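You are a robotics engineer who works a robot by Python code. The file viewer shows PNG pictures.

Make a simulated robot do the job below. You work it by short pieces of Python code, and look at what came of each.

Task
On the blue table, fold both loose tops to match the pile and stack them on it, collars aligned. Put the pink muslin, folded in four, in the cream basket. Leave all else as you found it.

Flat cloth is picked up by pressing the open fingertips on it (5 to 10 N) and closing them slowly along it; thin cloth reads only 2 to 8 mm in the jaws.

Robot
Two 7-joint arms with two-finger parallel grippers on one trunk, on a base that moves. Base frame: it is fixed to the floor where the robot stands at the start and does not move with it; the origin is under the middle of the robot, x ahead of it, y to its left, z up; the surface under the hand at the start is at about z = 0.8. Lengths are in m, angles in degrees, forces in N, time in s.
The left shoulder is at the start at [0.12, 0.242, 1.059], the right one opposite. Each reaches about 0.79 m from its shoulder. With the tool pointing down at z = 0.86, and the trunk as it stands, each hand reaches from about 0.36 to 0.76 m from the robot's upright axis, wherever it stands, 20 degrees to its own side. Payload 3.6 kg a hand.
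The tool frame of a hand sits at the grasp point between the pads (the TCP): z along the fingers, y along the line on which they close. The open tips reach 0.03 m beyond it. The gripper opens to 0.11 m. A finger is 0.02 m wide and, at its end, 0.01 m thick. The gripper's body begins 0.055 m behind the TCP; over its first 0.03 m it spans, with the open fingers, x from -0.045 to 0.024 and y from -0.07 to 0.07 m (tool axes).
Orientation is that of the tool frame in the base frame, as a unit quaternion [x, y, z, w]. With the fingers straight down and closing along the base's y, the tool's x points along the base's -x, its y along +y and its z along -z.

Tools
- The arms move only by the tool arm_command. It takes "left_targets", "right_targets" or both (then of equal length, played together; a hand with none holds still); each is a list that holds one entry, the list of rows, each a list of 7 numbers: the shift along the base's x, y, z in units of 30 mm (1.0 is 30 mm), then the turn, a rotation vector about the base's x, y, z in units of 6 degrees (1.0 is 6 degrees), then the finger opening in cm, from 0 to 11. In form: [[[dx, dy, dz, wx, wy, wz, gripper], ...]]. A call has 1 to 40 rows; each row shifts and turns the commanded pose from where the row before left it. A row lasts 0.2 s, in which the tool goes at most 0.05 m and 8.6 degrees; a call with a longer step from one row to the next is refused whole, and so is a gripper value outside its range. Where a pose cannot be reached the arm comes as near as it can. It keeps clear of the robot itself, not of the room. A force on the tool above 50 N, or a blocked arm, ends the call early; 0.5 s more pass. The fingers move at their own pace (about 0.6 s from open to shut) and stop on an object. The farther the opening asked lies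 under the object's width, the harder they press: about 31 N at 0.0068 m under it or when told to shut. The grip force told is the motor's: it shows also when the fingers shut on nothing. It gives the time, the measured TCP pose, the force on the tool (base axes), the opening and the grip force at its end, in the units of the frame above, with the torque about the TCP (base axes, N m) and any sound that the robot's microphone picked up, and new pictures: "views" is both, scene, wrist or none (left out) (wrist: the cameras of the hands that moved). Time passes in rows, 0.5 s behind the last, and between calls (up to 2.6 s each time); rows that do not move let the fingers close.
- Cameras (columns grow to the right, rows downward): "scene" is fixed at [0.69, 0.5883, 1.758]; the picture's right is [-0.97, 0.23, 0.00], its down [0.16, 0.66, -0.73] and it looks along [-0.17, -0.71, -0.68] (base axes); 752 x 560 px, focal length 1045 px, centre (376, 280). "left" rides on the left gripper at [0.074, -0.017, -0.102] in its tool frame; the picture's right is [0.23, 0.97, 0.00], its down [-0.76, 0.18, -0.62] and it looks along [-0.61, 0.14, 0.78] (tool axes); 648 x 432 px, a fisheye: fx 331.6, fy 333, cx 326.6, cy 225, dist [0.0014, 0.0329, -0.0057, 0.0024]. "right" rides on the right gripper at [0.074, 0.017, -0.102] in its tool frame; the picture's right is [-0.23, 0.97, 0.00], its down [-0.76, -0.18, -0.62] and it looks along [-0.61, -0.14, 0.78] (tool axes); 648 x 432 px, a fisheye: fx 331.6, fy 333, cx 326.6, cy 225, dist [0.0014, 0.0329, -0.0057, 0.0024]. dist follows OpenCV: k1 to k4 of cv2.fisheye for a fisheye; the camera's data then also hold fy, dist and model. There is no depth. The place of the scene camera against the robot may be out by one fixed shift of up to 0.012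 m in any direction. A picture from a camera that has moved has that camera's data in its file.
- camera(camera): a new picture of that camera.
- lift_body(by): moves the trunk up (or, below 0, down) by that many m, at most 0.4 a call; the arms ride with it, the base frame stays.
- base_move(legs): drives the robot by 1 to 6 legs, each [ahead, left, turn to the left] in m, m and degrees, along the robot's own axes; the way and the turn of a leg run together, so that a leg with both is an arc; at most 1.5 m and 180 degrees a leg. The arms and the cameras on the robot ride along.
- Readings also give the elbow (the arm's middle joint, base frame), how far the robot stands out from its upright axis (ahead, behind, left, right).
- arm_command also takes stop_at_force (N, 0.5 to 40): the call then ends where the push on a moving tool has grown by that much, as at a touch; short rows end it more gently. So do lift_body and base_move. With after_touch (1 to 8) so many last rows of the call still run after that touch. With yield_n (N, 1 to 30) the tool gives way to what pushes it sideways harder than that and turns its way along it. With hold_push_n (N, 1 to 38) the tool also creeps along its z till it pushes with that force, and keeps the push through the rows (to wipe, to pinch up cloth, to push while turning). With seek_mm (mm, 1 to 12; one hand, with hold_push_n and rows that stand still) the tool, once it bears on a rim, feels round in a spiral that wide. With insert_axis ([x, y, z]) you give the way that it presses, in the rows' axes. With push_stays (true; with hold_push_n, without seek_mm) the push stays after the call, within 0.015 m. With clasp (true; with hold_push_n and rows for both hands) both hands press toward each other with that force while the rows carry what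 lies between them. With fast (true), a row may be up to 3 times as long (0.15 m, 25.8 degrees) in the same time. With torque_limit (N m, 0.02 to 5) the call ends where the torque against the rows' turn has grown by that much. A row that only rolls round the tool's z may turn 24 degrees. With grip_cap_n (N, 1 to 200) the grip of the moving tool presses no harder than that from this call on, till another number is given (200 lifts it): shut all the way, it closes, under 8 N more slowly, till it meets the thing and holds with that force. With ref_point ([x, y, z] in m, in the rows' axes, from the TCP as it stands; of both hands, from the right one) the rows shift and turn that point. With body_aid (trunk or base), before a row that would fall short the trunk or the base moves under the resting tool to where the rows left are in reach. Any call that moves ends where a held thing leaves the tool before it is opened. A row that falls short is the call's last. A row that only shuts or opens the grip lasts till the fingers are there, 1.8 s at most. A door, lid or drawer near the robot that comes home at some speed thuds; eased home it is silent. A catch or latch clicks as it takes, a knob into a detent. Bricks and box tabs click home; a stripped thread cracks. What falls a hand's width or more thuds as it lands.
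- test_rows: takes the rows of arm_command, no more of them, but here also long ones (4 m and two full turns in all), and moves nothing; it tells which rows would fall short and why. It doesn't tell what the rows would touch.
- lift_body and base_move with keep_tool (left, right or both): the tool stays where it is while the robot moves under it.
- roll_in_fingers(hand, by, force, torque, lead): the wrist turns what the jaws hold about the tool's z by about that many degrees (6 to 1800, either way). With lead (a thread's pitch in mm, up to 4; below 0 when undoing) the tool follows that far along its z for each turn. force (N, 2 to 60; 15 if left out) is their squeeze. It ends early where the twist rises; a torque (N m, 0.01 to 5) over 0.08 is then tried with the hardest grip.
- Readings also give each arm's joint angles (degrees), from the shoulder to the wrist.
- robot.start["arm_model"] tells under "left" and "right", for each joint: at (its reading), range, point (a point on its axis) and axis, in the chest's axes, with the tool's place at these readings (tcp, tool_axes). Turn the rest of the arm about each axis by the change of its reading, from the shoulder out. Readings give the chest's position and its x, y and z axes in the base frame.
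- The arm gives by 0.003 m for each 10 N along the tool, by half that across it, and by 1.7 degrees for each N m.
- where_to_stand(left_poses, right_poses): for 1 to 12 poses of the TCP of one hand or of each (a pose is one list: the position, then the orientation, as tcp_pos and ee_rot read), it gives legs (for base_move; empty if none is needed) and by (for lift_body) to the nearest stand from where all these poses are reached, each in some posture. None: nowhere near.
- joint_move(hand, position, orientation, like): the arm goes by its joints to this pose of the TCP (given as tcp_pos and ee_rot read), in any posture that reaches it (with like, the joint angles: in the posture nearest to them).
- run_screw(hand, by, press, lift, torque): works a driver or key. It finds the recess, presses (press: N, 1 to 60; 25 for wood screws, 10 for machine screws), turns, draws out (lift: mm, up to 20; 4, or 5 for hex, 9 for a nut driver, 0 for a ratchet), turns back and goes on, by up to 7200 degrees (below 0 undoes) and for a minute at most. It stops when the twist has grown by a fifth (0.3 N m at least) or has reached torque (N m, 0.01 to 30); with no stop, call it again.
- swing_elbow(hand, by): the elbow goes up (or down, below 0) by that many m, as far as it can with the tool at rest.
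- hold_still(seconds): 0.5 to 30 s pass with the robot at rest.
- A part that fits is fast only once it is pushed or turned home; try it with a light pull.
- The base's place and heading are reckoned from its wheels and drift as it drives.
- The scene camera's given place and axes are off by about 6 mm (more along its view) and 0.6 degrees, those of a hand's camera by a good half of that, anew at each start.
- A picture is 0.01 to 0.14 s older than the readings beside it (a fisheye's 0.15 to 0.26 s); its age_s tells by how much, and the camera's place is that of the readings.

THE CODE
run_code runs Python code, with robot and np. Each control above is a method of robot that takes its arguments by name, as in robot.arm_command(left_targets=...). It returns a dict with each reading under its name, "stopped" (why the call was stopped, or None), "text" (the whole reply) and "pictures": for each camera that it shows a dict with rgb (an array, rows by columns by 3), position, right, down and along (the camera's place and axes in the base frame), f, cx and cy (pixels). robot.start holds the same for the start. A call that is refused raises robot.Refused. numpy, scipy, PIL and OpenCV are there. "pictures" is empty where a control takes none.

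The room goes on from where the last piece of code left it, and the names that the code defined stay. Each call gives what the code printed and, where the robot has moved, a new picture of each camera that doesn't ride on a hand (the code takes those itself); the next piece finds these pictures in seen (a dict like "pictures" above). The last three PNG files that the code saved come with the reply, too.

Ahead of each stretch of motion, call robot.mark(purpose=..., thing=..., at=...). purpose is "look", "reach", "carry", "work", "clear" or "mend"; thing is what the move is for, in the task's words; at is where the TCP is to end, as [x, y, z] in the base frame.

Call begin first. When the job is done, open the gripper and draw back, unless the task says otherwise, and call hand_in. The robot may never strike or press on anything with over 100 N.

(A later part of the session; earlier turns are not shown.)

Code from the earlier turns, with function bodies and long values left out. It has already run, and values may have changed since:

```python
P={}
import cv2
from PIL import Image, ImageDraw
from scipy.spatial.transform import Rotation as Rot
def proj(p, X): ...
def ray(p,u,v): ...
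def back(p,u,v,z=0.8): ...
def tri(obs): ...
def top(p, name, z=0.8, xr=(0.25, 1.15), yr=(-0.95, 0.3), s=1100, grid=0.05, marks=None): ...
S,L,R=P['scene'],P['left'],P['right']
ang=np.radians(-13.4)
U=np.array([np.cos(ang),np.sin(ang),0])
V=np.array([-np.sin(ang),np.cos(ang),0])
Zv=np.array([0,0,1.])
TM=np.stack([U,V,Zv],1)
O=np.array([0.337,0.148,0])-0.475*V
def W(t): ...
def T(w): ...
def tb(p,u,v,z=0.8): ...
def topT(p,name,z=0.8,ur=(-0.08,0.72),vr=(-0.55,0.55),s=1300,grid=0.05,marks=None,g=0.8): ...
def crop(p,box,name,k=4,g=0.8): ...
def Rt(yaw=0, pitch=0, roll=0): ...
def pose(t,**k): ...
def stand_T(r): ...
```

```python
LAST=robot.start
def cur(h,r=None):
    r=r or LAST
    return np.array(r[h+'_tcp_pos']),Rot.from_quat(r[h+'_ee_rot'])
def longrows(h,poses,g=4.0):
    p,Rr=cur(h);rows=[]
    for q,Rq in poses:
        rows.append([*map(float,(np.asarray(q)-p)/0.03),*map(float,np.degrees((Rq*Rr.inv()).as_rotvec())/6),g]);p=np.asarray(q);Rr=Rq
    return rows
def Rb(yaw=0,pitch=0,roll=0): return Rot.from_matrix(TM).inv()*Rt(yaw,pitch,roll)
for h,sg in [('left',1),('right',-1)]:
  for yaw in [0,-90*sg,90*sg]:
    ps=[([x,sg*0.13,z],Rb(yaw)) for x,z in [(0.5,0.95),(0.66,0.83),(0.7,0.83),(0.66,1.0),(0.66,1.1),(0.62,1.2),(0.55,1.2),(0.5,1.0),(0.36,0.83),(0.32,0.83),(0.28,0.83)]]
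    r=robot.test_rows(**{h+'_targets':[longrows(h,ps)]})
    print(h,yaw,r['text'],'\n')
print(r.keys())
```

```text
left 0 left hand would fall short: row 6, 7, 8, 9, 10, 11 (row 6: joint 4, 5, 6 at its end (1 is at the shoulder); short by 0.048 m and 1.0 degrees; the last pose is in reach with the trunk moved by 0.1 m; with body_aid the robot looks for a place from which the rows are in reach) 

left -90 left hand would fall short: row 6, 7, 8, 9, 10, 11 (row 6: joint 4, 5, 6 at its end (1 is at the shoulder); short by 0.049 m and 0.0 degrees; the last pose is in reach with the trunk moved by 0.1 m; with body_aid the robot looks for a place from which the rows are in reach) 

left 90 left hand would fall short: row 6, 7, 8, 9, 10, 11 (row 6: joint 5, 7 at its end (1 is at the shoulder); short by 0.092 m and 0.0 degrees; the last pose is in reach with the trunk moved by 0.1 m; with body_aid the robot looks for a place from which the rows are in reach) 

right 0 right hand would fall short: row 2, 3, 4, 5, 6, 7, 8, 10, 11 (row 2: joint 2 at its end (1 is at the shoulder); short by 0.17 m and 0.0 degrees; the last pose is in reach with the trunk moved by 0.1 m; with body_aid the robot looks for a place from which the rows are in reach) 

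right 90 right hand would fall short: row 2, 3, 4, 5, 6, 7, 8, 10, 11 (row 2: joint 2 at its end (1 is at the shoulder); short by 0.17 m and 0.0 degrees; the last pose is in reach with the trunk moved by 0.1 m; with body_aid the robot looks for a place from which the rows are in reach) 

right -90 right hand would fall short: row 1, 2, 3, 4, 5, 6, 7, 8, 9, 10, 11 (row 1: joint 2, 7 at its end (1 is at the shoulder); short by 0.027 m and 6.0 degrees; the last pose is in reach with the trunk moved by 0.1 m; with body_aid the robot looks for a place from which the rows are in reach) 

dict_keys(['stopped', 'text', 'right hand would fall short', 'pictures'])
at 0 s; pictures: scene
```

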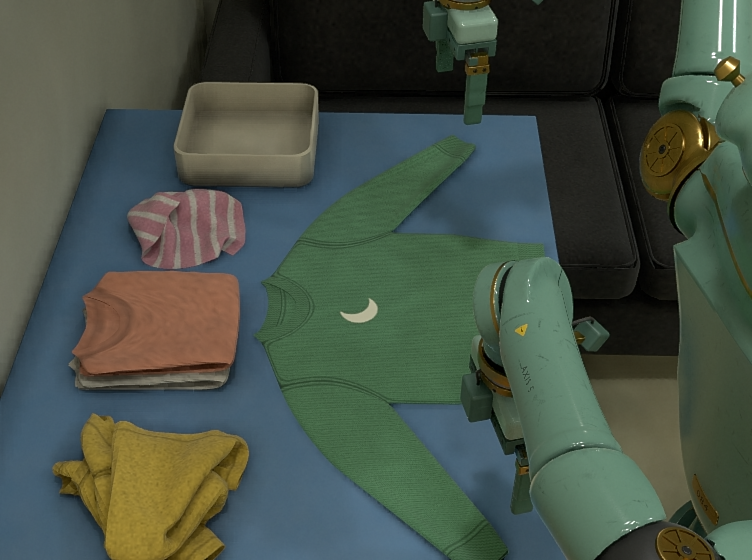

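```python
AM=robot.start['arm_model']
def rotm(a,t):
    K=np.array([[0,-a[2],a[1]],[a[2],0,-a[0]],[-a[1],a[0],0]]);return np.eye(3)+np.sin(t)*K+(1-np.cos(t))*K@K
MOD={h:dict(at=np.array(AM[h]['at']),pt=np.array(AM[h]['point']),ax=np.array([np.array(a)/np.linalg.norm(a) for a in AM[h]['axis']]),tcp=np.array(AM[h]['tcp']),R=Rot.from_matrix(np.array(AM[h]['tool_axes']).T).as_matrix(),rng=np.array(AM[h]['range'])) for h in AM}
def fk(h,q):
    m=MOD[h];Rm=np.eye(3);t=np.zeros(3);pts=[];axs=[]
    for i in range(7):
        pts.append(Rm@m['pt'][i]+t);axs.append(Rm@m['ax'][i])
        Ri=rotm(m['ax'][i],np.radians(q[i]-m['at'][i]));ti=m['pt'][i]-Ri@m['pt'][i]
        t=Rm@ti+t;Rm=Rm@Ri
    return Rm@m['tcp']+t,Rm@m['R'],np.array(pts),np.array(axs)
np.set_printoptions(precision=4,suppress=True,linewidth=160)
for h in MOD:
    p,Rr,pts,axs=fk(h,np.zeros(7));print(h,p);print(Rr);print(np.c_[pts,axs])
def chest(r=None):
    r=r or LAST
    return np.array(r['chest position']),np.array(r['chest axes']).T
def ik(h,pc,Rc,q0,it=80,w0=0.0):
    q=np.array(q0,float);rng=MOD[h]['rng']
    for k in range(it):
        p,Rr,pts,axs=fk(h,q)
        e=np.r_[pc-p,0.25*Rot.from_matrix(Rc@Rr.T).as_rotvec()]
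        if np.linalg.norm(e)<2e-4: break
        J=np.r_[np.cross(axs,p-pts).T,0.25*axs.T]
        dq=J.T@np.linalg.solve(J@J.T+1e-4*np.eye(6),e)
        n=np.abs(dq).max()
        if n>0.3:dq*=0.3/n
        q=np.clip(q+np.degrees(dq),rng[:,0],rng[:,1])
    return q,np.linalg.norm(e)
C,CR=chest()
ql=np.array(LAST['left_joint angles'])
pl,Rl,_,_=fk('left',ql)
# mirrored pose for the right arm
for sg in [(1,1,1,1,1,1,1),(1,1,-1,1,-1,-1,-1),(1,1,1,1,1,1,-1),(1,1,-1,1,-1,1,-1)]:
    p,Rr,pts,_=fk('right',ql*np.array(sg));print(sg,p,pts[3],Rr[:,0],Rr[:,2])
print(pl,Rl[:,0],Rl[:,2])
```

```text
left [ 0.0197  0.2418 -0.79  ]
[[-1.      0.0001  0.0003]
 [ 0.0001  1.     -0.0001]
 [-0.0003 -0.0001 -1.    ]]
[[ 0.0194  0.1739  0.0001 -0.0001 -1.      0.0002]
 [ 0.0194  0.2419  0.0001  1.     -0.0001  0.0006]
 [ 0.0195  0.2419 -0.0935 -0.0006  0.0002  1.    ]
 [ 0.0488  0.2418 -0.3119 -0.     -1.      0.0001]
 [ 0.0197  0.2418 -0.4042 -0.0005  0.0001  1.    ]
 [ 0.0197  0.2418 -0.6    -0.0003 -0.8658  0.5003]
 [ 0.0197  0.2418 -0.655  -0.0004  0.0001  1.    ]]
right [ 0.0199 -0.2415 -0.7899]
[[-1.      0.0002  0.0007]
 [ 0.0002  1.     -0.    ]
 [-0.0007 -0.     -1.    ]]
[[ 0.0194 -0.1735  0.0002 -0.0001 -1.      0.0002]
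 [ 0.0193 -0.2415  0.0003 -1.      0.0001 -0.0006]
 [ 0.0194 -0.2414 -0.0933  0.0006 -0.0001 -1.    ]
 [ 0.0486 -0.2415 -0.3117 -0.     -1.      0.0001]
 [ 0.0195 -0.2415 -0.404   0.0007 -0.0001 -1.    ]
 [ 0.0197 -0.2415 -0.5998  0.0003 -0.866  -0.5001]
 [ 0.0198 -0.2415 -0.6549  0.0007 -0.     -1.    ]]
(1, 1, 1, 1, 1, 1, 1) [ 0.3388  0.0099 -0.038 ] [ 0.2872 -0.28    0.1582] [-0.9593  0.0103 -0.2823] [ 0.2823  0.0036 -0.9593]
(1, 1, -1, 1, -1, -1, -1) [ 0.1019 -0.6375  0.2487] [ 0.2765 -0.3368  0.1518] [-0.7735  0.6129 -0.1613] [-0.3633 -0.2204  0.9052]
(1, 1, 1, 1, 1, 1, -1) [ 0.3389  0.0099 -0.038 ] [ 0.2872 -0.28    0.1582] [0.1786 0.9823 0.0563] [ 0.2823  0.0036 -0.9593]
(1, 1, -1, 1, -1, 1, -1) [ 0.0482 -0.5065 -0.038 ] [ 0.2765 -0.3368  0.1518] [-0.5746 -0.8182 -0.0216] [-0.6455  0.4692 -0.6026]
[ 0.3389 -0.0095 -0.0379] [-0.9593 -0.0103 -0.2823] [ 0.2824 -0.0043 -0.9593]
at 0 s; pictures: none, as the robot has not moved
```

```python
def avgpic(c,n=4):
    ps=[robot.camera(camera=c)['pictures'][c] for _ in range(n)]
    p=dict(ps[-1]);p['rgb']=np.mean([q['rgb'] for q in ps],0).round().astype(np.uint8);return p
def tiles(items,name,half=16,k=9,cols=5,g=0.7):
    n=len(items);sz=2*half*k
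    I=Image.new('RGB',(cols*(sz+4),((n+cols-1)//cols)*(sz+4)))
    for i,(lab,p,u,v) in enumerate(items):
        M=np.array([[1/k,0,u-half],[0,1/k,v-half]],np.float32)
        im=cv2.warpAffine(p['rgb'],M,(sz,sz),flags=cv2.INTER_CUBIC|cv2.WARP_INVERSE_MAP)
        im=np.clip(255*(im/255.)**g,0,255).astype(np.uint8)
        J=Image.fromarray(im);D=ImageDraw.Draw(J)
        c=half*k;D.line([(c-6,c),(c+6,c)],fill=(255,0,0));D.line([(c,c-6),(c,c+6)],fill=(255,0,0))
        D.text((2,2),f'{lab} {u:.1f},{v:.1f}',fill=(255,255,0))
        I.paste(J,((i%cols)*(sz+4),(i//cols)*(sz+4)))
    I.save(name)
def tips(h,r=None,dy=0.005):
    r=r or LAST
    p,Rr=cur(h,r);w=r[h+'_grip_width']/2+dy
    return [p+Rr.apply([0,s*w,0.03]) for s in (1,-1)]
it=[]
for h in ['left','right']:
    for i,X in enumerate(tips(h)):
        u,v=proj(S,X);it.append((f'S {h}{i}',S,u,v))
for h,p in [('left',L),('right',R)]:
    for i,X in enumerate(tips(h)):
        u,v=proj(p,X);it.append((f'{h}{i}',p,u,v))
tiles(it,'a.png',half=24,k=7,cols=4)
it=[('cuffa',S,475,146),('cuffa',R,148,39.5),('cuffb',S,451.5,136),('cuffb',R,130,72),('pitR',S,393,232),('pitR',R,323.5,134),('pitL',S,392,403.5),('pitL',R,549,153),('pitL',L,107,151),('colR',S,262,283),('colR',R,392,245),('colL',S,255,336),('colL',R,452.5,245.5),('moon',S,340,312),('moon',R,442,187),('moon2',S,369.5,298),('moon2',R,429,161),('cuffL',S,508,550),('cuffL',L,385.5,115.5),('colL',L,34,237)]
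tiles(it,'b.png')
```

```text
at 0 s; pictures: a.png, b.png
```

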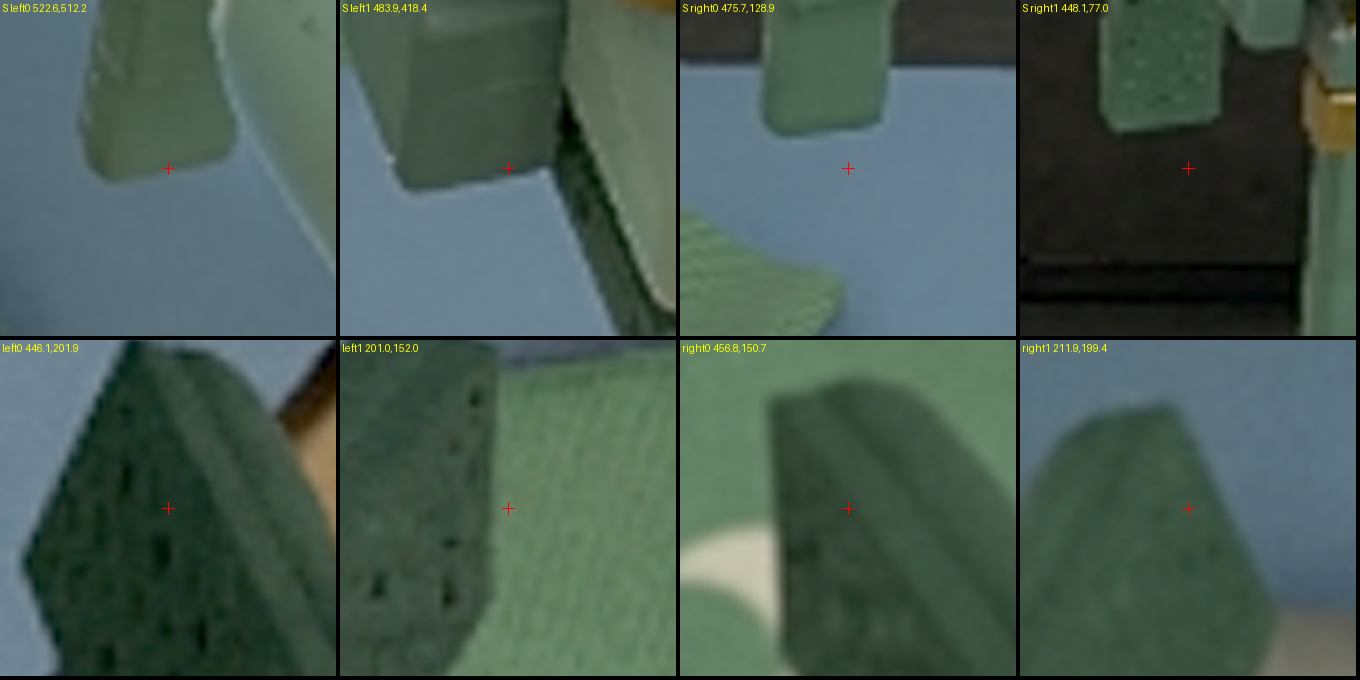

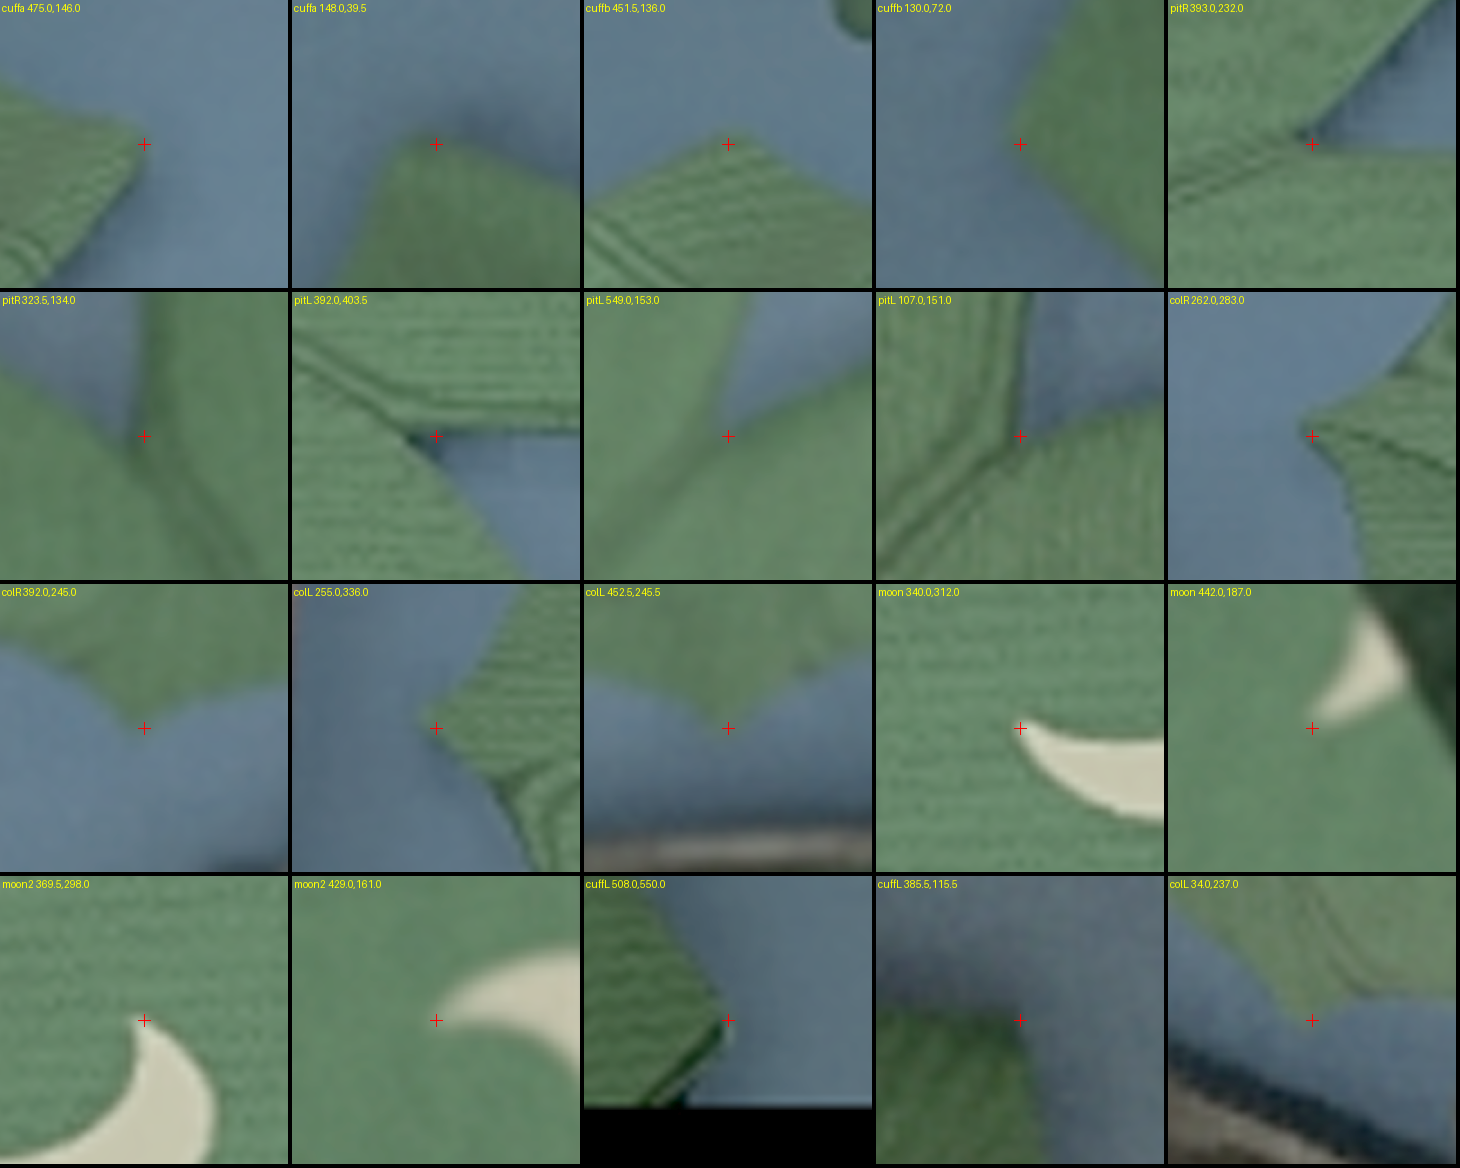

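```python
from scipy.optimize import least_squares
def adj(p,x):
    # x: shift and turn in the camera's own axes
    B=np.stack([p['right'],p['down'],p['along']],1)
    Uu,_,Vv=np.linalg.svd(B);B=Uu@Vv
    q=dict(p);q['position']=np.asarray(p['position'])+B@x[:3]
    B2=B@Rot.from_rotvec(x[3:6]).as_matrix()
    q['right'],q['down'],q['along']=B2.T
    return q
feat=[[('S',475,145),('R',146,38)],[('S',452.5,135),('R',129,72)],[('S',392,232),('R',322.5,136)],[('S',389,403),('R',548,154),('L',106.5,152)],[('S',260.7,282.3),('R',391,245)],[('S',253.5,335),('R',452,246),('L',33.5,237.5)],[('S',340,311),('R',442,187)],[('S',368.3,297.3),('R',429,161)],[('S',508,551),('L',385.5,115)]]
st0=robot.start
def tp(h,v,r): 
    p,Rr=cur(h,r);return p+Rr.apply(v)
def res0(x):
    cams=dict(S=adj(S,x[0:6]),L=adj(L,x[6:12]),R=adj(R,x[12:18]));tz=x[18];zt=x[19];r=[]
    for i,f in enumerate(feat):
        X=np.r_[x[26+2*i:28+2*i],zt+0.003]
        for c,u,v in f:
            Xc=X-(x[20:23] if c=='L' else x[23:26] if c=='R' else 0)
            r+=list((proj(cams[c],Xc)-[u,v])/1.0)
    for h,vv,uv in [('left',[0,0.063,tz],(522.2,512.8)),('right',[0,0.063,tz],(472.6,123.5)),('right',[0,-0.055,tz],(444.8,71))]:
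        r+=list((proj(cams['S'],tp(h,vv,st0)+(x[20:23] if h=='left' else x[23:26]))-uv)/1.0)
    for c,h,obs in [('L','left',[(1,1,441,178.2),(-1,1,425.5,209.6),(1,-1,199.4,129.1),(-1,-1,198.7,164.9)]),('R','right',[(1,1,445.7,135),(-1,1,447.5,171.7),(1,-1,209.8,184.4),(-1,-1,224.5,214.3)])]:
        for a,b,u,v in obs:
            r+=list((proj(cams[c],tp(h,[a*0.01,b*0.055,tz],st0))-[u,v])/2.0)
    r+=list(x[0:3]/0.008)+list(x[3:6]/0.008)+list(x[6:9]/0.002)+list(x[9:12]/0.005)+list(x[12:15]/0.002)+list(x[15:18]/0.005)+[(tz-0.03)/0.002,(zt-0.8)/0.01]+list(x[20:26]/0.002)
    return np.array(r)
x0=np.r_[np.zeros(18),0.03,0.8,np.zeros(6),np.concatenate([back(S,f[0][1],f[0][2])[:2] for f in feat])]
sol=least_squares(res0,x0);x=sol.x
print(sol.cost,x[:26]);print(np.round(sol.fun[:60],1))
CAL={'scene':x[0:6].copy(),'left':x[6:12].copy(),'right':x[12:18].copy()}
S1,L1,R1=adj(S,CAL['scene']),adj(L,CAL['left']),adj(R,CAL['right'])
zt=x[19]
E={nm:back(p,u,v,zt) for nm,(p,u,v) in dict(fl=(L1,549,77),back_right=(S1,106.5,109),front_right=(S1,536,116),front_a=(S1,557,257),back_a=(S1,0,397),Ledge=(L1,376,287),Lfront=(L1,466,0)).items()}
for k,v in E.items():print(k,v)
for a,b in [('fl','front_right'),('back_a','back_right'),('fl','Ledge'),('front_right','back_right')]:
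    d=E[b]-E[a];print(a,b,np.degrees(np.arctan2(d[1],d[0])),np.linalg.norm(d))
```

```text
23.896237119330518 [ 0.0024 -0.0089  0.0065 -0.0122  0.0013 -0.0021  0.0041  0.0024  0.0026 -0.0016 -0.0029  0.0047  0.0004 -0.0014 -0.0003 -0.0085  0.0025  0.0011  0.0289
  0.7998 -0.0025 -0.0006 -0.0021  0.0028  0.0012  0.002 ]
[ 0.4  1.6 -0.7  0.5 -0.8 -0.  -0.1 -0.6 -0.5 -0.8  0.4 -0.4 -0.7  0.  -0.1 -0.3  0.2 -0.5  0.9 -0.8  0.7  1.4  0.   0.6  0.6  0.9 -1.  -0.3 -0.   0.5 -0.4
 -0.1  0.5  0.5 -0.4  0.4  0.3  0.3 -0.3  0.1 -0.1 -0.7 -0.3 -0.6  0.3 -0.4 -0.1 -0.5 -0.3  0.6  1.2 -0.3  0.9  1.6 -0.5 -0.6 -0.6  0.3  0.3 -1.1]
fl [0.342  0.1535 0.7998]
back_right [ 0.779  -0.883   0.7998]
front_right [ 0.115  -0.7075  0.7998]
front_a [ 0.2    -0.3859  0.7998]
back_a [ 0.9322 -0.3048  0.7998]
Ledge [0.5973 0.0902 0.7998]
Lfront [0.3168 0.0649 0.7998]
fl front_right -104.76807973840873 0.8903320493327375
back_a back_right -104.8380001927511 0.5980911532700905
fl Ledge -13.91826111443901 0.26309213602298087
front_right back_right -14.805871444822822 0.6868254362412047
at 0 s; pictures: none, as the robot has not moved
```

```python
ang=np.radians(-14.8)
U=np.array([np.cos(ang),np.sin(ang),0]);V=np.array([-np.sin(ang),np.cos(ang),0])
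TM=np.stack([U,V,Zv],1);O=np.array([0.2275,-0.277,0])
topT(S1,'t_scene.png',z=0.803)
def show(r):
    for h in ['left','right']:
        p,Rr=cur(h,r);z=TM.T@Rr.apply([0,0,1]);y=TM.T@Rr.apply([0,1,0])
        print(h,'T',T(p),'zax',np.round(z,2),'yax',np.round(y,2),'w',r[h+'_grip_width'],'gf',r[h+'_finger_force'],'F',np.round(np.array(r[h+'_force'])@TM,1),'q',r[h+'_joint angles'],'elb',np.round(T(r[h+'_elbow']),2))
    x,y,hd=r['robot x, y, heading'];print('base',T([x,y,0])[:2],round(hd+14.8,2),'chest',T(r['chest position']),np.round(np.degrees(np.arcsin(-r['chest axes'][0][2])),1),'out',r['stands out'],'t',r['time_s'],'stopped',r['stopped'])
    for ln in r['text'].split('\n'):
        if not any(ln.startswith(k) for k in ['time_s','left_','right_','trunk travel','robot x','stands out','chest ']): print('  >',ln)
robot.mark(purpose='reach',thing='green top',at=list(map(float,W([0.34,0.11,0.83]))))
LAST=robot.lift_body(by=0.2);show(LAST)
```

```text
left T [0.1141 0.3066 1.1308] zax [ 0.01 -0.   -1.  ] yax [-0.26  0.97 -0.01] w 0.1099 gf 0.0 F [-0.4 -0.2 -0.2] q [119.3, 9.2, -107.4, 96.2, 139.1, -89.3, 107.0] elb [-0.03  0.55  1.38]
right T [ 0.1469 -0.1563  1.2573] zax [-0.01  0.   -1.  ] yax [-0.25  0.97  0.  ] w 0.1099 gf 0.0 F [-0.3 -0.1  0. ] q [14.5, 136.1, -12.4, 107.5, 162.6, -94.3, 31.9] elb [-0.13 -0.23  1.49]
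base [-0.292   0.2063] 15.2 chest [-0.2594  0.2177  1.2645] 5.0 out [0.46, 0.27, 0.32, 0.54] t 3.0 stopped None
at 3 s; pictures: scene, t_scene.png
```

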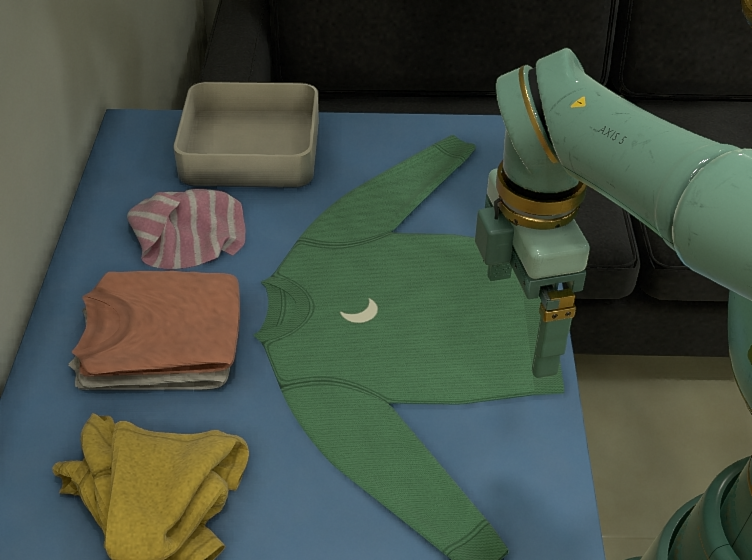

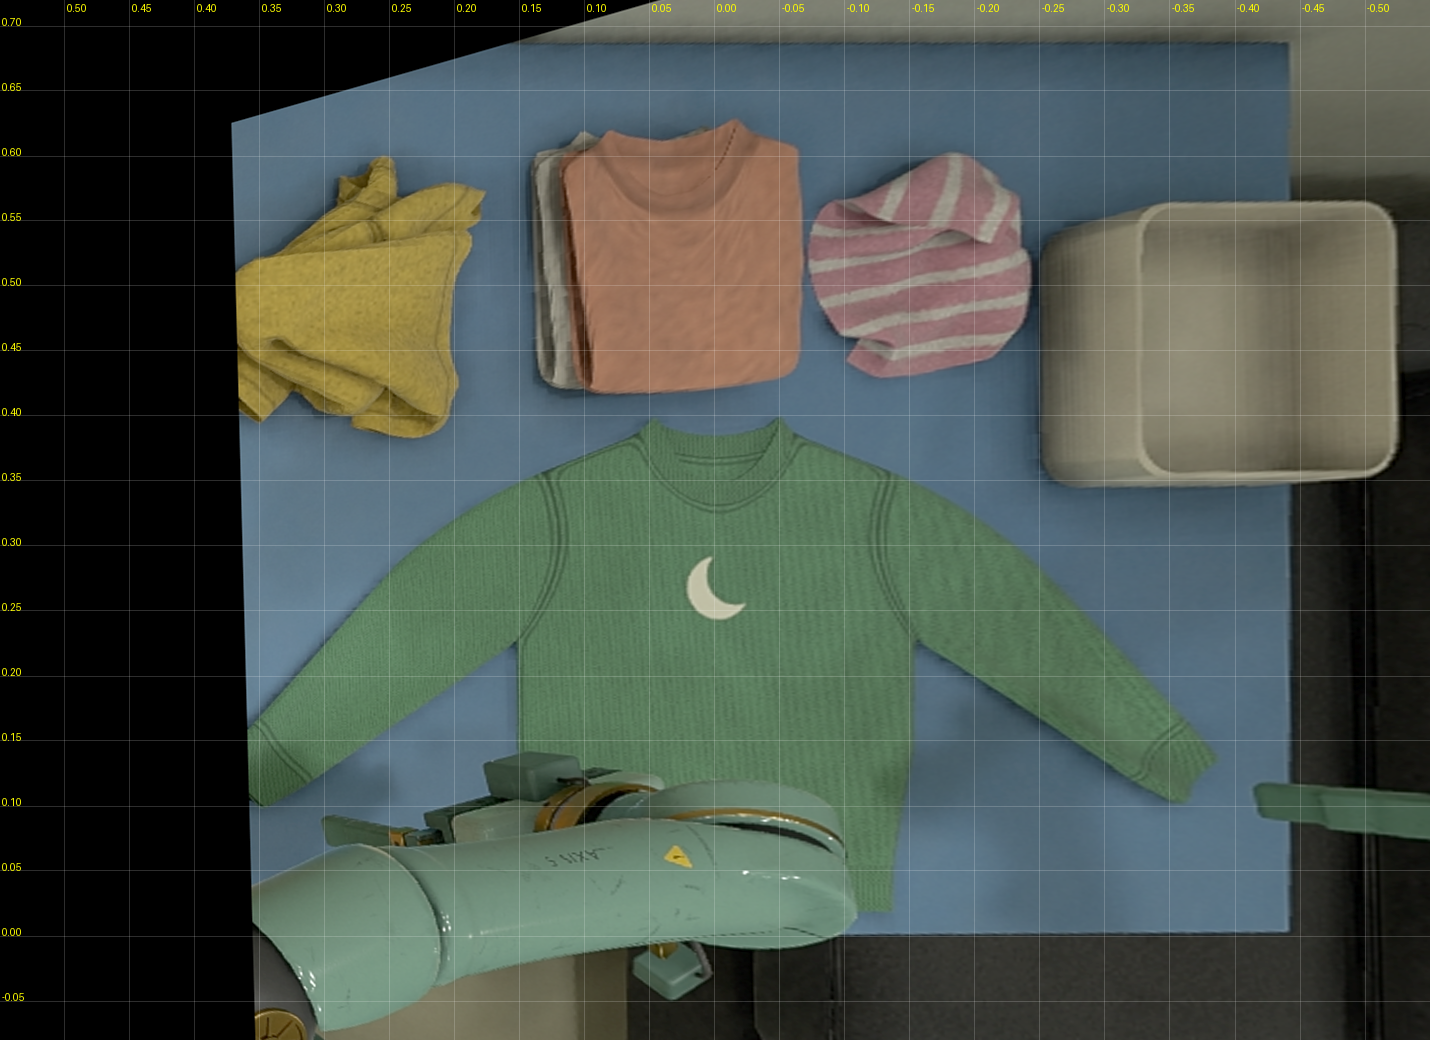

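```python
def chest_at(u,v,z=1.2645,fwd=0.034,tilt=5.0):
    return W([u+fwd,v,z]),TM@Rot.from_euler('y',tilt,degrees=True).as_matrix()
def allsol(h,t,Rq,ch,n=40,seed=0):
    C,CR=ch;pc=CR.T@(W(t)-C);Rc=CR.T@Rq.as_matrix();rs=np.random.RandomState(seed);out=[]
    for i in range(n):
        q0=np.array([rs.uniform(0,130),rs.uniform(0,70),rs.uniform(-120,30),rs.uniform(30,120),rs.uniform(-150,150),rs.choice([-90,90]),rs.uniform(-150,150)])
        q,e=ik(h,pc,Rc,q0,it=50)
        if e<1e-3:
            rng=MOD[h]['rng'];mg=np.minimum(q-rng[:,0],rng[:,1]-q).min();out.append((mg,q))
    return out
ch=chest_at(-0.18,0.02)
for t,pit in [([0.34,0.13,0.83],0),([0.38,0.13,0.83],0),([0.04,0.13,0.83],0),([0.36,0.13,1.22],0),([0.36,0.13,1.22],45),([0.05,-0.13,0.83],0),([0.15,0.37,0.83],0)]:
  for yaw in [0,-90,90]:
    o=allsol('left',t,Rt(yaw,pit),ch,n=30)
    s=''
    for b in (-1,1):
        oo=[a for a in o if np.sign(a[1][5])==b]
        if oo:
            m=max(oo,key=lambda a:a[0]);s+=f' | m{m[0]:.0f} {np.round(m[1]).astype(int)}'
        else: s+=' | none'
    print(t,pit,yaw,s)
```

```text
[0.34, 0.13, 0.83] 0 0  | m39 [  73   16 -100   63   99  -78   74] | m26 [  80   13 -115   63 -109   68 -146]
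[0.34, 0.13, 0.83] 0 -90  | m38 [ 58  15 -72  63  84 -96 -15] | m38 [  74   15 -104   63 -122   76  121]
[0.34, 0.13, 0.83] 0 90  | m11 [  37  -12   -7   63   33 -118  141] | m38 [  76   15 -106   63 -119   74  -58]
[0.38, 0.13, 0.83] 0 0  | m30 [  75    7 -106   45  110  -75   61] | m13 [  78    7 -112   45 -105   71 -159]
[0.38, 0.13, 0.83] 0 -90  | m30 [ 62   7 -70  45  84 -92 -27] | m31 [  69    8  -90   45 -130   83  106]
[0.38, 0.13, 0.83] 0 90  | m19 [  50   -4  -27   45   50 -106  145] | m31 [  70    8  -92   45 -128   82  -74]
[0.04, 0.13, 0.83] 0 0  | m17 [  43   35  -94  127   71 -108  128] | m16 [-14   4 -31 127 121 138 156]
[0.04, 0.13, 0.83] 0 -90  | m17 [  43   35  -94  127   71 -108   38] | m17 [-15   3 -30 127 120 137  65]
[0.04, 0.13, 0.83] 0 90  | m17 [  32   35  -82  127   70 -116 -146] | m17 [ -14    4  -31  127  121  138 -113]
[0.36, 0.13, 1.22] 0 0  | m18 [ 107   19  -82   70  146 -133  102] | m5 [ 121   18 -107   70 -100  111 -167]
[0.36, 0.13, 1.22] 0 -90  | m18 [ 103   18  -74   70  146 -142   19] | m42 [ 114   19  -94   70 -115  121  100]
[0.36, 0.13, 1.22] 0 90  | m0 [ 124   17 -111   70  154 -108  172] | m42 [ 114   19  -94   70 -116  122  -80]
[0.36, 0.13, 1.22] 45 0  | m33 [  89   29  -65  111   91 -124  112] | m32 [ 130   29 -115  111 -132   78 -114]
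[0.36, 0.13, 1.22] 45 -90  | m33 [ 129   29 -114  111   92  -80   21] | m20 [ 125   31 -108  111 -137   85  152]
[0.36, 0.13, 1.22] 45 90  | m14 [  82   26  -57  111   91 -133 -158] | m22 [ 119   32 -101  111 -142   91  -33]
[0.05, -0.13, 0.83] 0 0  | m9 [  39  -14  -88   81   73 -117  130] | m6 [  56  -16 -104   81 -158  100 -107]
[0.05, -0.13, 0.83] 0 -90  | m9 [  40  -14  -89   81   74 -116   41] | m5 [  55  -15 -104   81 -159  101  163]
[0.05, -0.13, 0.83] 0 90  | m7 [  26  -16  -76   81   62 -126 -147] | m7 [  57  -16 -105   81 -156   99  -16]
[0.15, 0.37, 0.83] 0 0  | m32 [ 36  68 -68 112  79 -79  69] | m25 [  60   69  -97  112 -139   69 -147]
[0.15, 0.37, 0.83] 0 -90  | m32 [ 47  69 -82 112  79 -74 -20] | m29 [  76   67 -117  112 -135   62  129]
[0.15, 0.37, 0.83] 0 90  | m21 [  -1   42  -12  112   77 -114  151] | m27 [  70   69 -109  112 -137   65  -53]
at 3 s; pictures: none, as the robot has not moved
```

```python
def leg_to(u,v,hd=0.0):
    x,y,h=LAST['robot x, y, heading'];tgt=W([u,v,0])[:2];d=tgt-[x,y];th=(hd-14.8)-h
    a=np.radians(h+th/2);c,s=np.cos(a),np.sin(a);k=np.sinc(np.radians(th)/2/np.pi)
    return [float((c*d[0]+s*d[1])/k),float((-s*d[0]+c*d[1])/k),float(th)]
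lg=leg_to(-0.18,0.02);print(lg)
LAST=robot.base_move(legs=[lg]);show(LAST)
def pics(cs=('scene','left','right')):
    out={}
    for c in cs: out[c]=adj(robot.camera(camera=c)['pictures'][c],CAL[c])
    return out
Q=pics()
topT(Q['scene'],'a.png',z=0.803);topT(Q['left'],'b.png',z=0.803);topT(Q['right'],'c.png',z=0.803)
```

```text
[0.08661093089032965, -0.20001848517409185, -15.200000000000001]
left T [0.2314 0.0061 1.1323] zax [ 0. -0. -1.] yax [ 0.  1. -0.] w 0.1099 gf 0.0 F [-0.4 -0.   0. ] q [119.3, 9.0, -107.5, 95.6, 139.7, -89.8, 106.8] elb [0.16 0.28 1.38]
right T [ 0.1399 -0.4479  1.259 ] zax [-0.01  0.   -1.  ] yax [0.01 1.   0.  ] w 0.1099 gf 0.0 F [-0.1  0.2  0. ] q [14.5, 136.3, -12.4, 107.4, 162.8, -94.5, 31.9] elb [-0.15 -0.44  1.49]
base [-0.1853  0.0178] -0.5 chest [-0.1529  0.0201  1.2644] 5.0 out [0.47, 0.33, 0.32, 0.54] t 5.3 stopped None
at 5 s; pictures: scene, a.png, b.png, c.png
```

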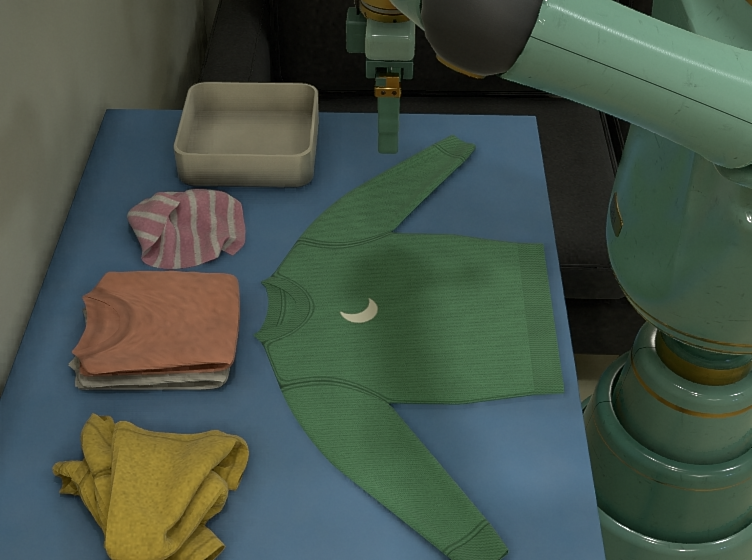

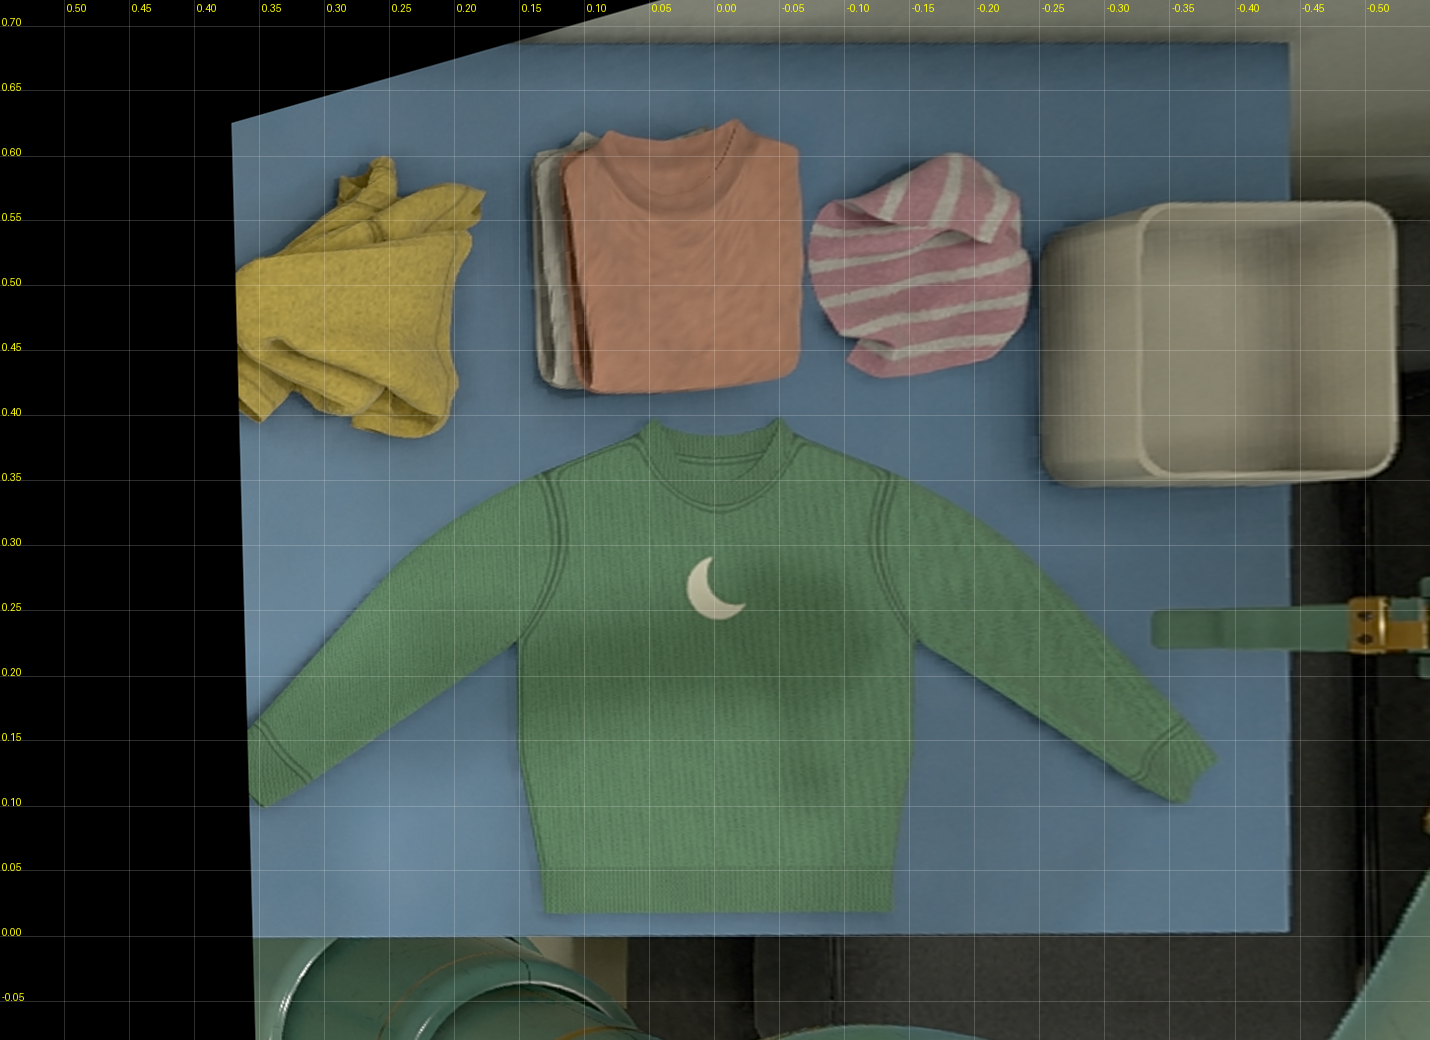

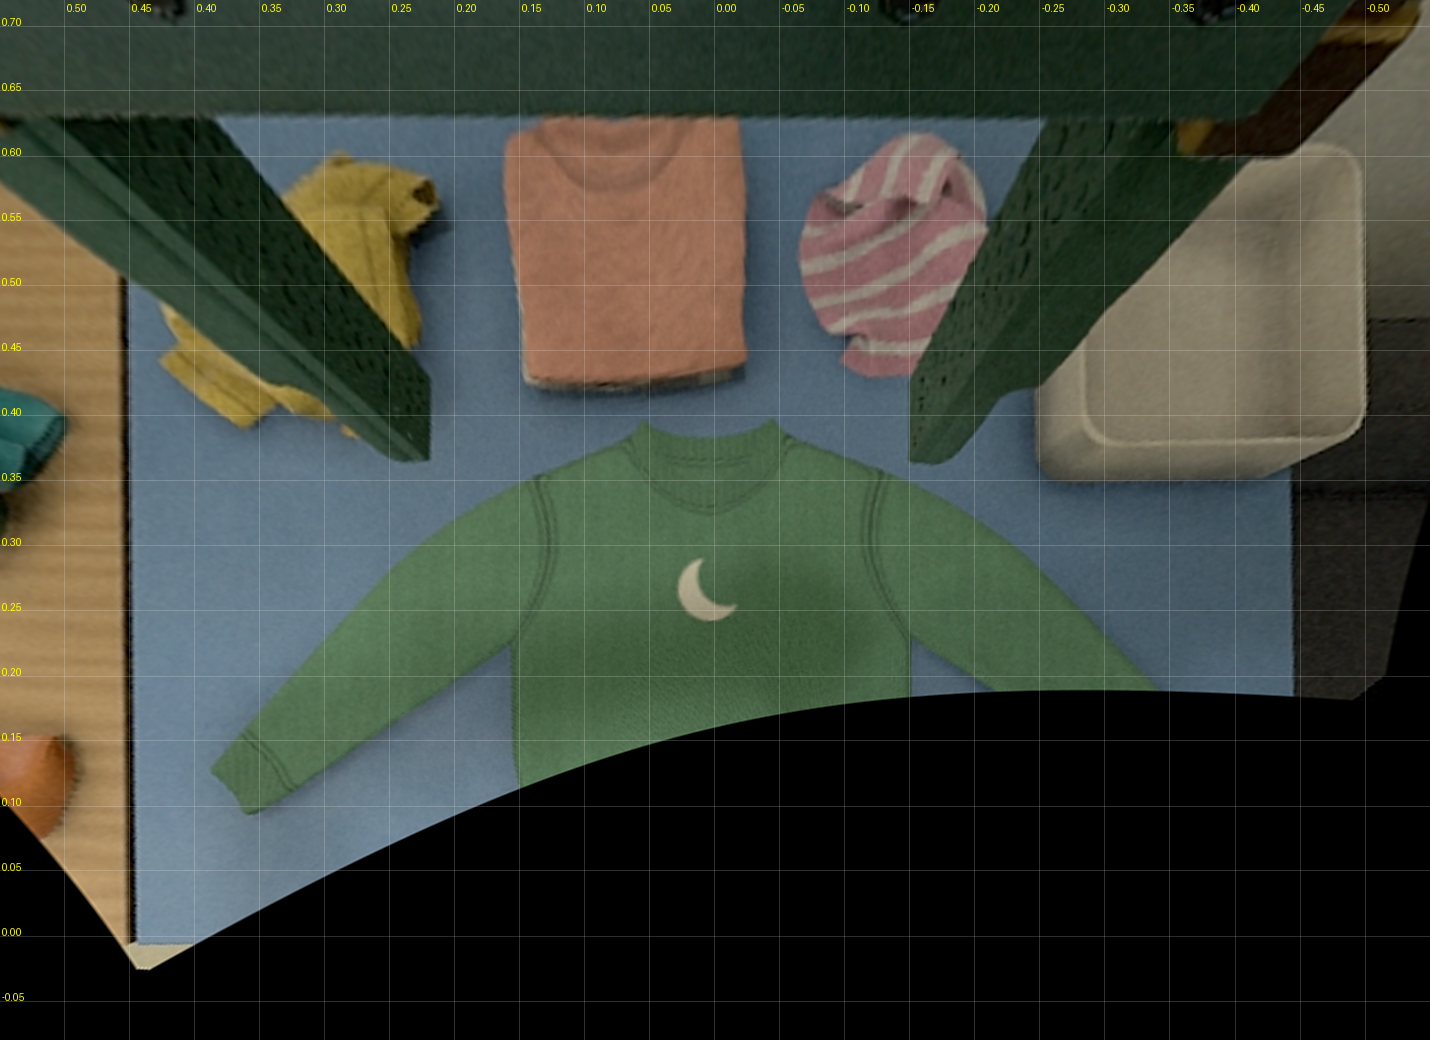

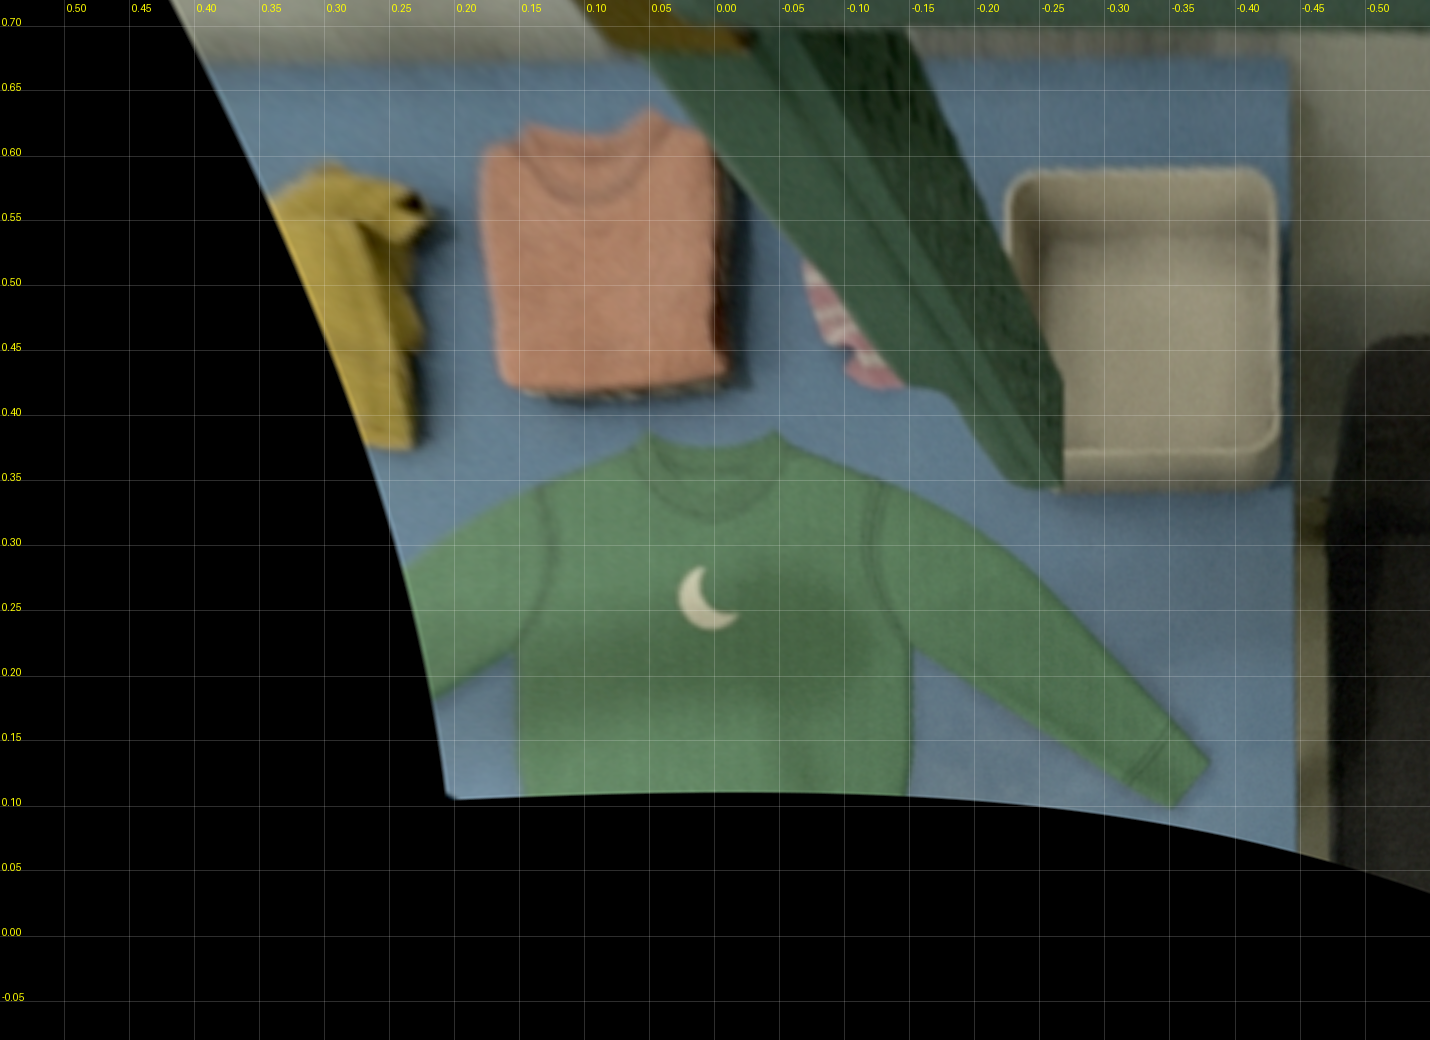

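```python
from scipy.interpolate import PchipInterpolator, CubicSpline
from scipy.spatial.transform import Slerp
GRIP={'left':11.0,'right':11.0}
def plan(keys,v=0.035,w=7.0,ease=2.0,smooth=True,start=None):
    # keys: {hand:[(table pos, Rot or None, grip or None),...]}
    H=list(keys);n=len(keys[H[0]]);K={}
    for h in H:
        p,Rr=(start[h] if start else cur(h));ps=[p];Rs=[Rr];gs=[GRIP[h]]
        for t,Rq,g in keys[h]:
            ps.append(W(t) if t is not None else ps[-1]);Rs.append(Rq if Rq is not None else Rs[-1]);gs.append(g if g is not None else gs[-1])
        K[h]=(np.array(ps),Rot.concatenate(Rs),np.array(gs,float))
    vs=np.broadcast_to(v,(n,))
    c=[max(max(np.linalg.norm(K[h][0][i+1]-K[h][0][i])/vs[i],np.degrees((K[h][1][i+1]*K[h][1][i].inv()).magnitude())/w,0.5) for h in H) for i in range(n)]
    s=np.r_[0,np.cumsum(c)];tot=s[-1]
    for extra in range(0,60):
        N=int(np.ceil(tot+ease))+extra
        k=np.arange(N)+0.5;sp=np.minimum(1,np.minimum(k,N-k)/max(ease,1e-6));ss=np.r_[0,np.cumsum(sp)];ss=np.clip(ss*tot/ss[-1],0,tot)
        out={};ok=True
        for h in H:
            ps,Rs,gs=K[h]
            pp=PchipInterpolator(s,ps)(ss) if smooth and n>1 else np.stack([np.interp(ss,s,ps[:,j]) for j in range(3)],1)
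            RR=Slerp(s,Rs)(ss);gg=np.interp(ss,s,gs)
            d=np.diff(pp,axis=0);dr=np.degrees((RR[1:]*RR[:-1].inv()).as_rotvec())
            if np.linalg.norm(d,axis=1).max()>0.049 or np.linalg.norm(dr,axis=1).max()>8.4: ok=False
            out[h]=[[*map(float,d[i]/0.03),*map(float,dr[i]/6),float(np.clip(gg[i+1],0,11))] for i in range(N)]
        if ok: return out
def test(rows):
    n=len(next(iter(rows.values())));k=int(np.ceil(n/40));rr={}
    for h,r in rows.items():
        o=[]
        for i in range(0,n,k):
            b=np.array(r[i:i+k]);Rr=Rot.identity()
            for x in b: Rr=Rot.from_rotvec(np.radians(x[3:6]*6))*Rr
            o.append([*map(float,b[:,:3].sum(0)),*map(float,np.degrees(Rr.as_rotvec())/6),float(b[-1,6])])
        rr[h+'_targets']=[o]
    r=robot.test_rows(**rr);print('test',n,'rows (x%d):'%k,r['text']);return 'fall short' not in r['text']
def run(rows,quiet=False,**kw):
    global LAST
    n=len(next(iter(rows.values())));m=int(np.ceil(n/40));sz=int(np.ceil(n/m))
    for i in range(0,n,sz):
        LAST=robot.arm_command(**{h+'_targets':[r[i:i+sz]] for h,r in rows.items()},**kw)
        for h,r in rows.items(): GRIP[h]=r[min(i+sz,n)-1][6]
        if LAST['stopped']: break
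    if not quiet or LAST['stopped']: show(LAST)
    return LAST
def go(keys,v=0.035,w=7.0,ease=2.0,smooth=True,force=False,quiet=False,**kw):
    rows=plan(keys,v,w,ease,smooth)
    if test(rows) or force: return run(rows,quiet=quiet,**kw)
    raise RuntimeError('would fall short; not run')
def mark(p,th,t): robot.mark(purpose=p,thing=th,at=list(map(float,W(t))))
mark('reach','green top',[0.330,0.128,0.83])
go({'left':[([0.330,0.128,0.96],Rt(-100),3.6)]},v=0.04)
mark('reach','green top',[0.330,-0.118,0.83])
q,e=ik('right',chest()[1].T@(W([0.33,-0.118,0.96])-chest()[0]),chest()[1].T@Rt(100).as_matrix(),LAST['left_joint angles']);print(q,e)
LAST=robot.joint_move(hand='right',position=list(map(float,W([0.33,-0.118,0.96]))),orientation=list(map(float,Rt(100).as_quat())),like=list(map(float,q)));show(LAST)
Q=pics()
topT(Q['left'],'b.png',z=0.803,ur=(0.15,0.55),vr=(-0.25,0.25),s=2000,grid=0.025);topT(Q['right'],'c.png',z=0.803,ur=(0.15,0.55),vr=(-0.25,0.25),s=2000,grid=0.025)
```

```text
test 17 rows (x1): every row is in reach
left T [0.3295 0.1277 0.9597] zax [-0. -0. -1.] yax [ 0.98 -0.17 -0.  ] w 0.0371 gf 0.0 F [-0.4 -0.1 -0.1] q [83.5, 23.9, -93.4, 81.7, 110.2, -96.5, -11.2] elb [0.16 0.36 1.2 ]
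right T [ 0.1401 -0.4486  1.2586] zax [-0.01  0.   -1.  ] yax [0.01 1.   0.  ] w 0.1099 gf 0.0 F [-0.3  0.3  0. ] q [14.6, 136.3, -12.4, 107.4, 162.8, -94.5, 31.9] elb [-0.15 -0.44  1.49]
base [-0.1853  0.0178] -0.5 chest [-0.1526  0.0194  1.2643] 5.0 out [0.57, 0.33, 0.4, 0.54] t 9.1 stopped None
  > left joints allow a turn about the tool's z of: [160.0, -210.0]
[ 83.271   26.4684 -92.9886  82.3383 109.9008 -96.5684 -14.3247] 2.670759845516239e-06
left T [0.3299 0.1278 0.959 ] zax [-0. -0. -1.] yax [ 0.99 -0.17 -0.  ] w 0.0371 gf 0.1 F [-0.2  0.1 -0.3] q [83.3, 23.7, -93.4, 81.4, 110.0, -96.4, -11.3] elb [0.16 0.36 1.2 ]
right T [ 0.3302 -0.1177  0.9603] zax [-0. -0. -1.] yax [-0.99 -0.17  0.  ] w 0.1099 gf 0.1 F [-0.2  0.1  0. ] q [82.5, 26.4, -91.9, 82.2, 109.7, -97.5, -14.0] elb [ 0.15 -0.34  1.2 ]
base [-0.1853  0.0178] -0.5 chest [-0.1526  0.0197  1.2653] 5.0 out [0.59, 0.33, 0.4, 0.42] t 13.3 stopped None
at 13 s; pictures: scene, b.png, c.png
```

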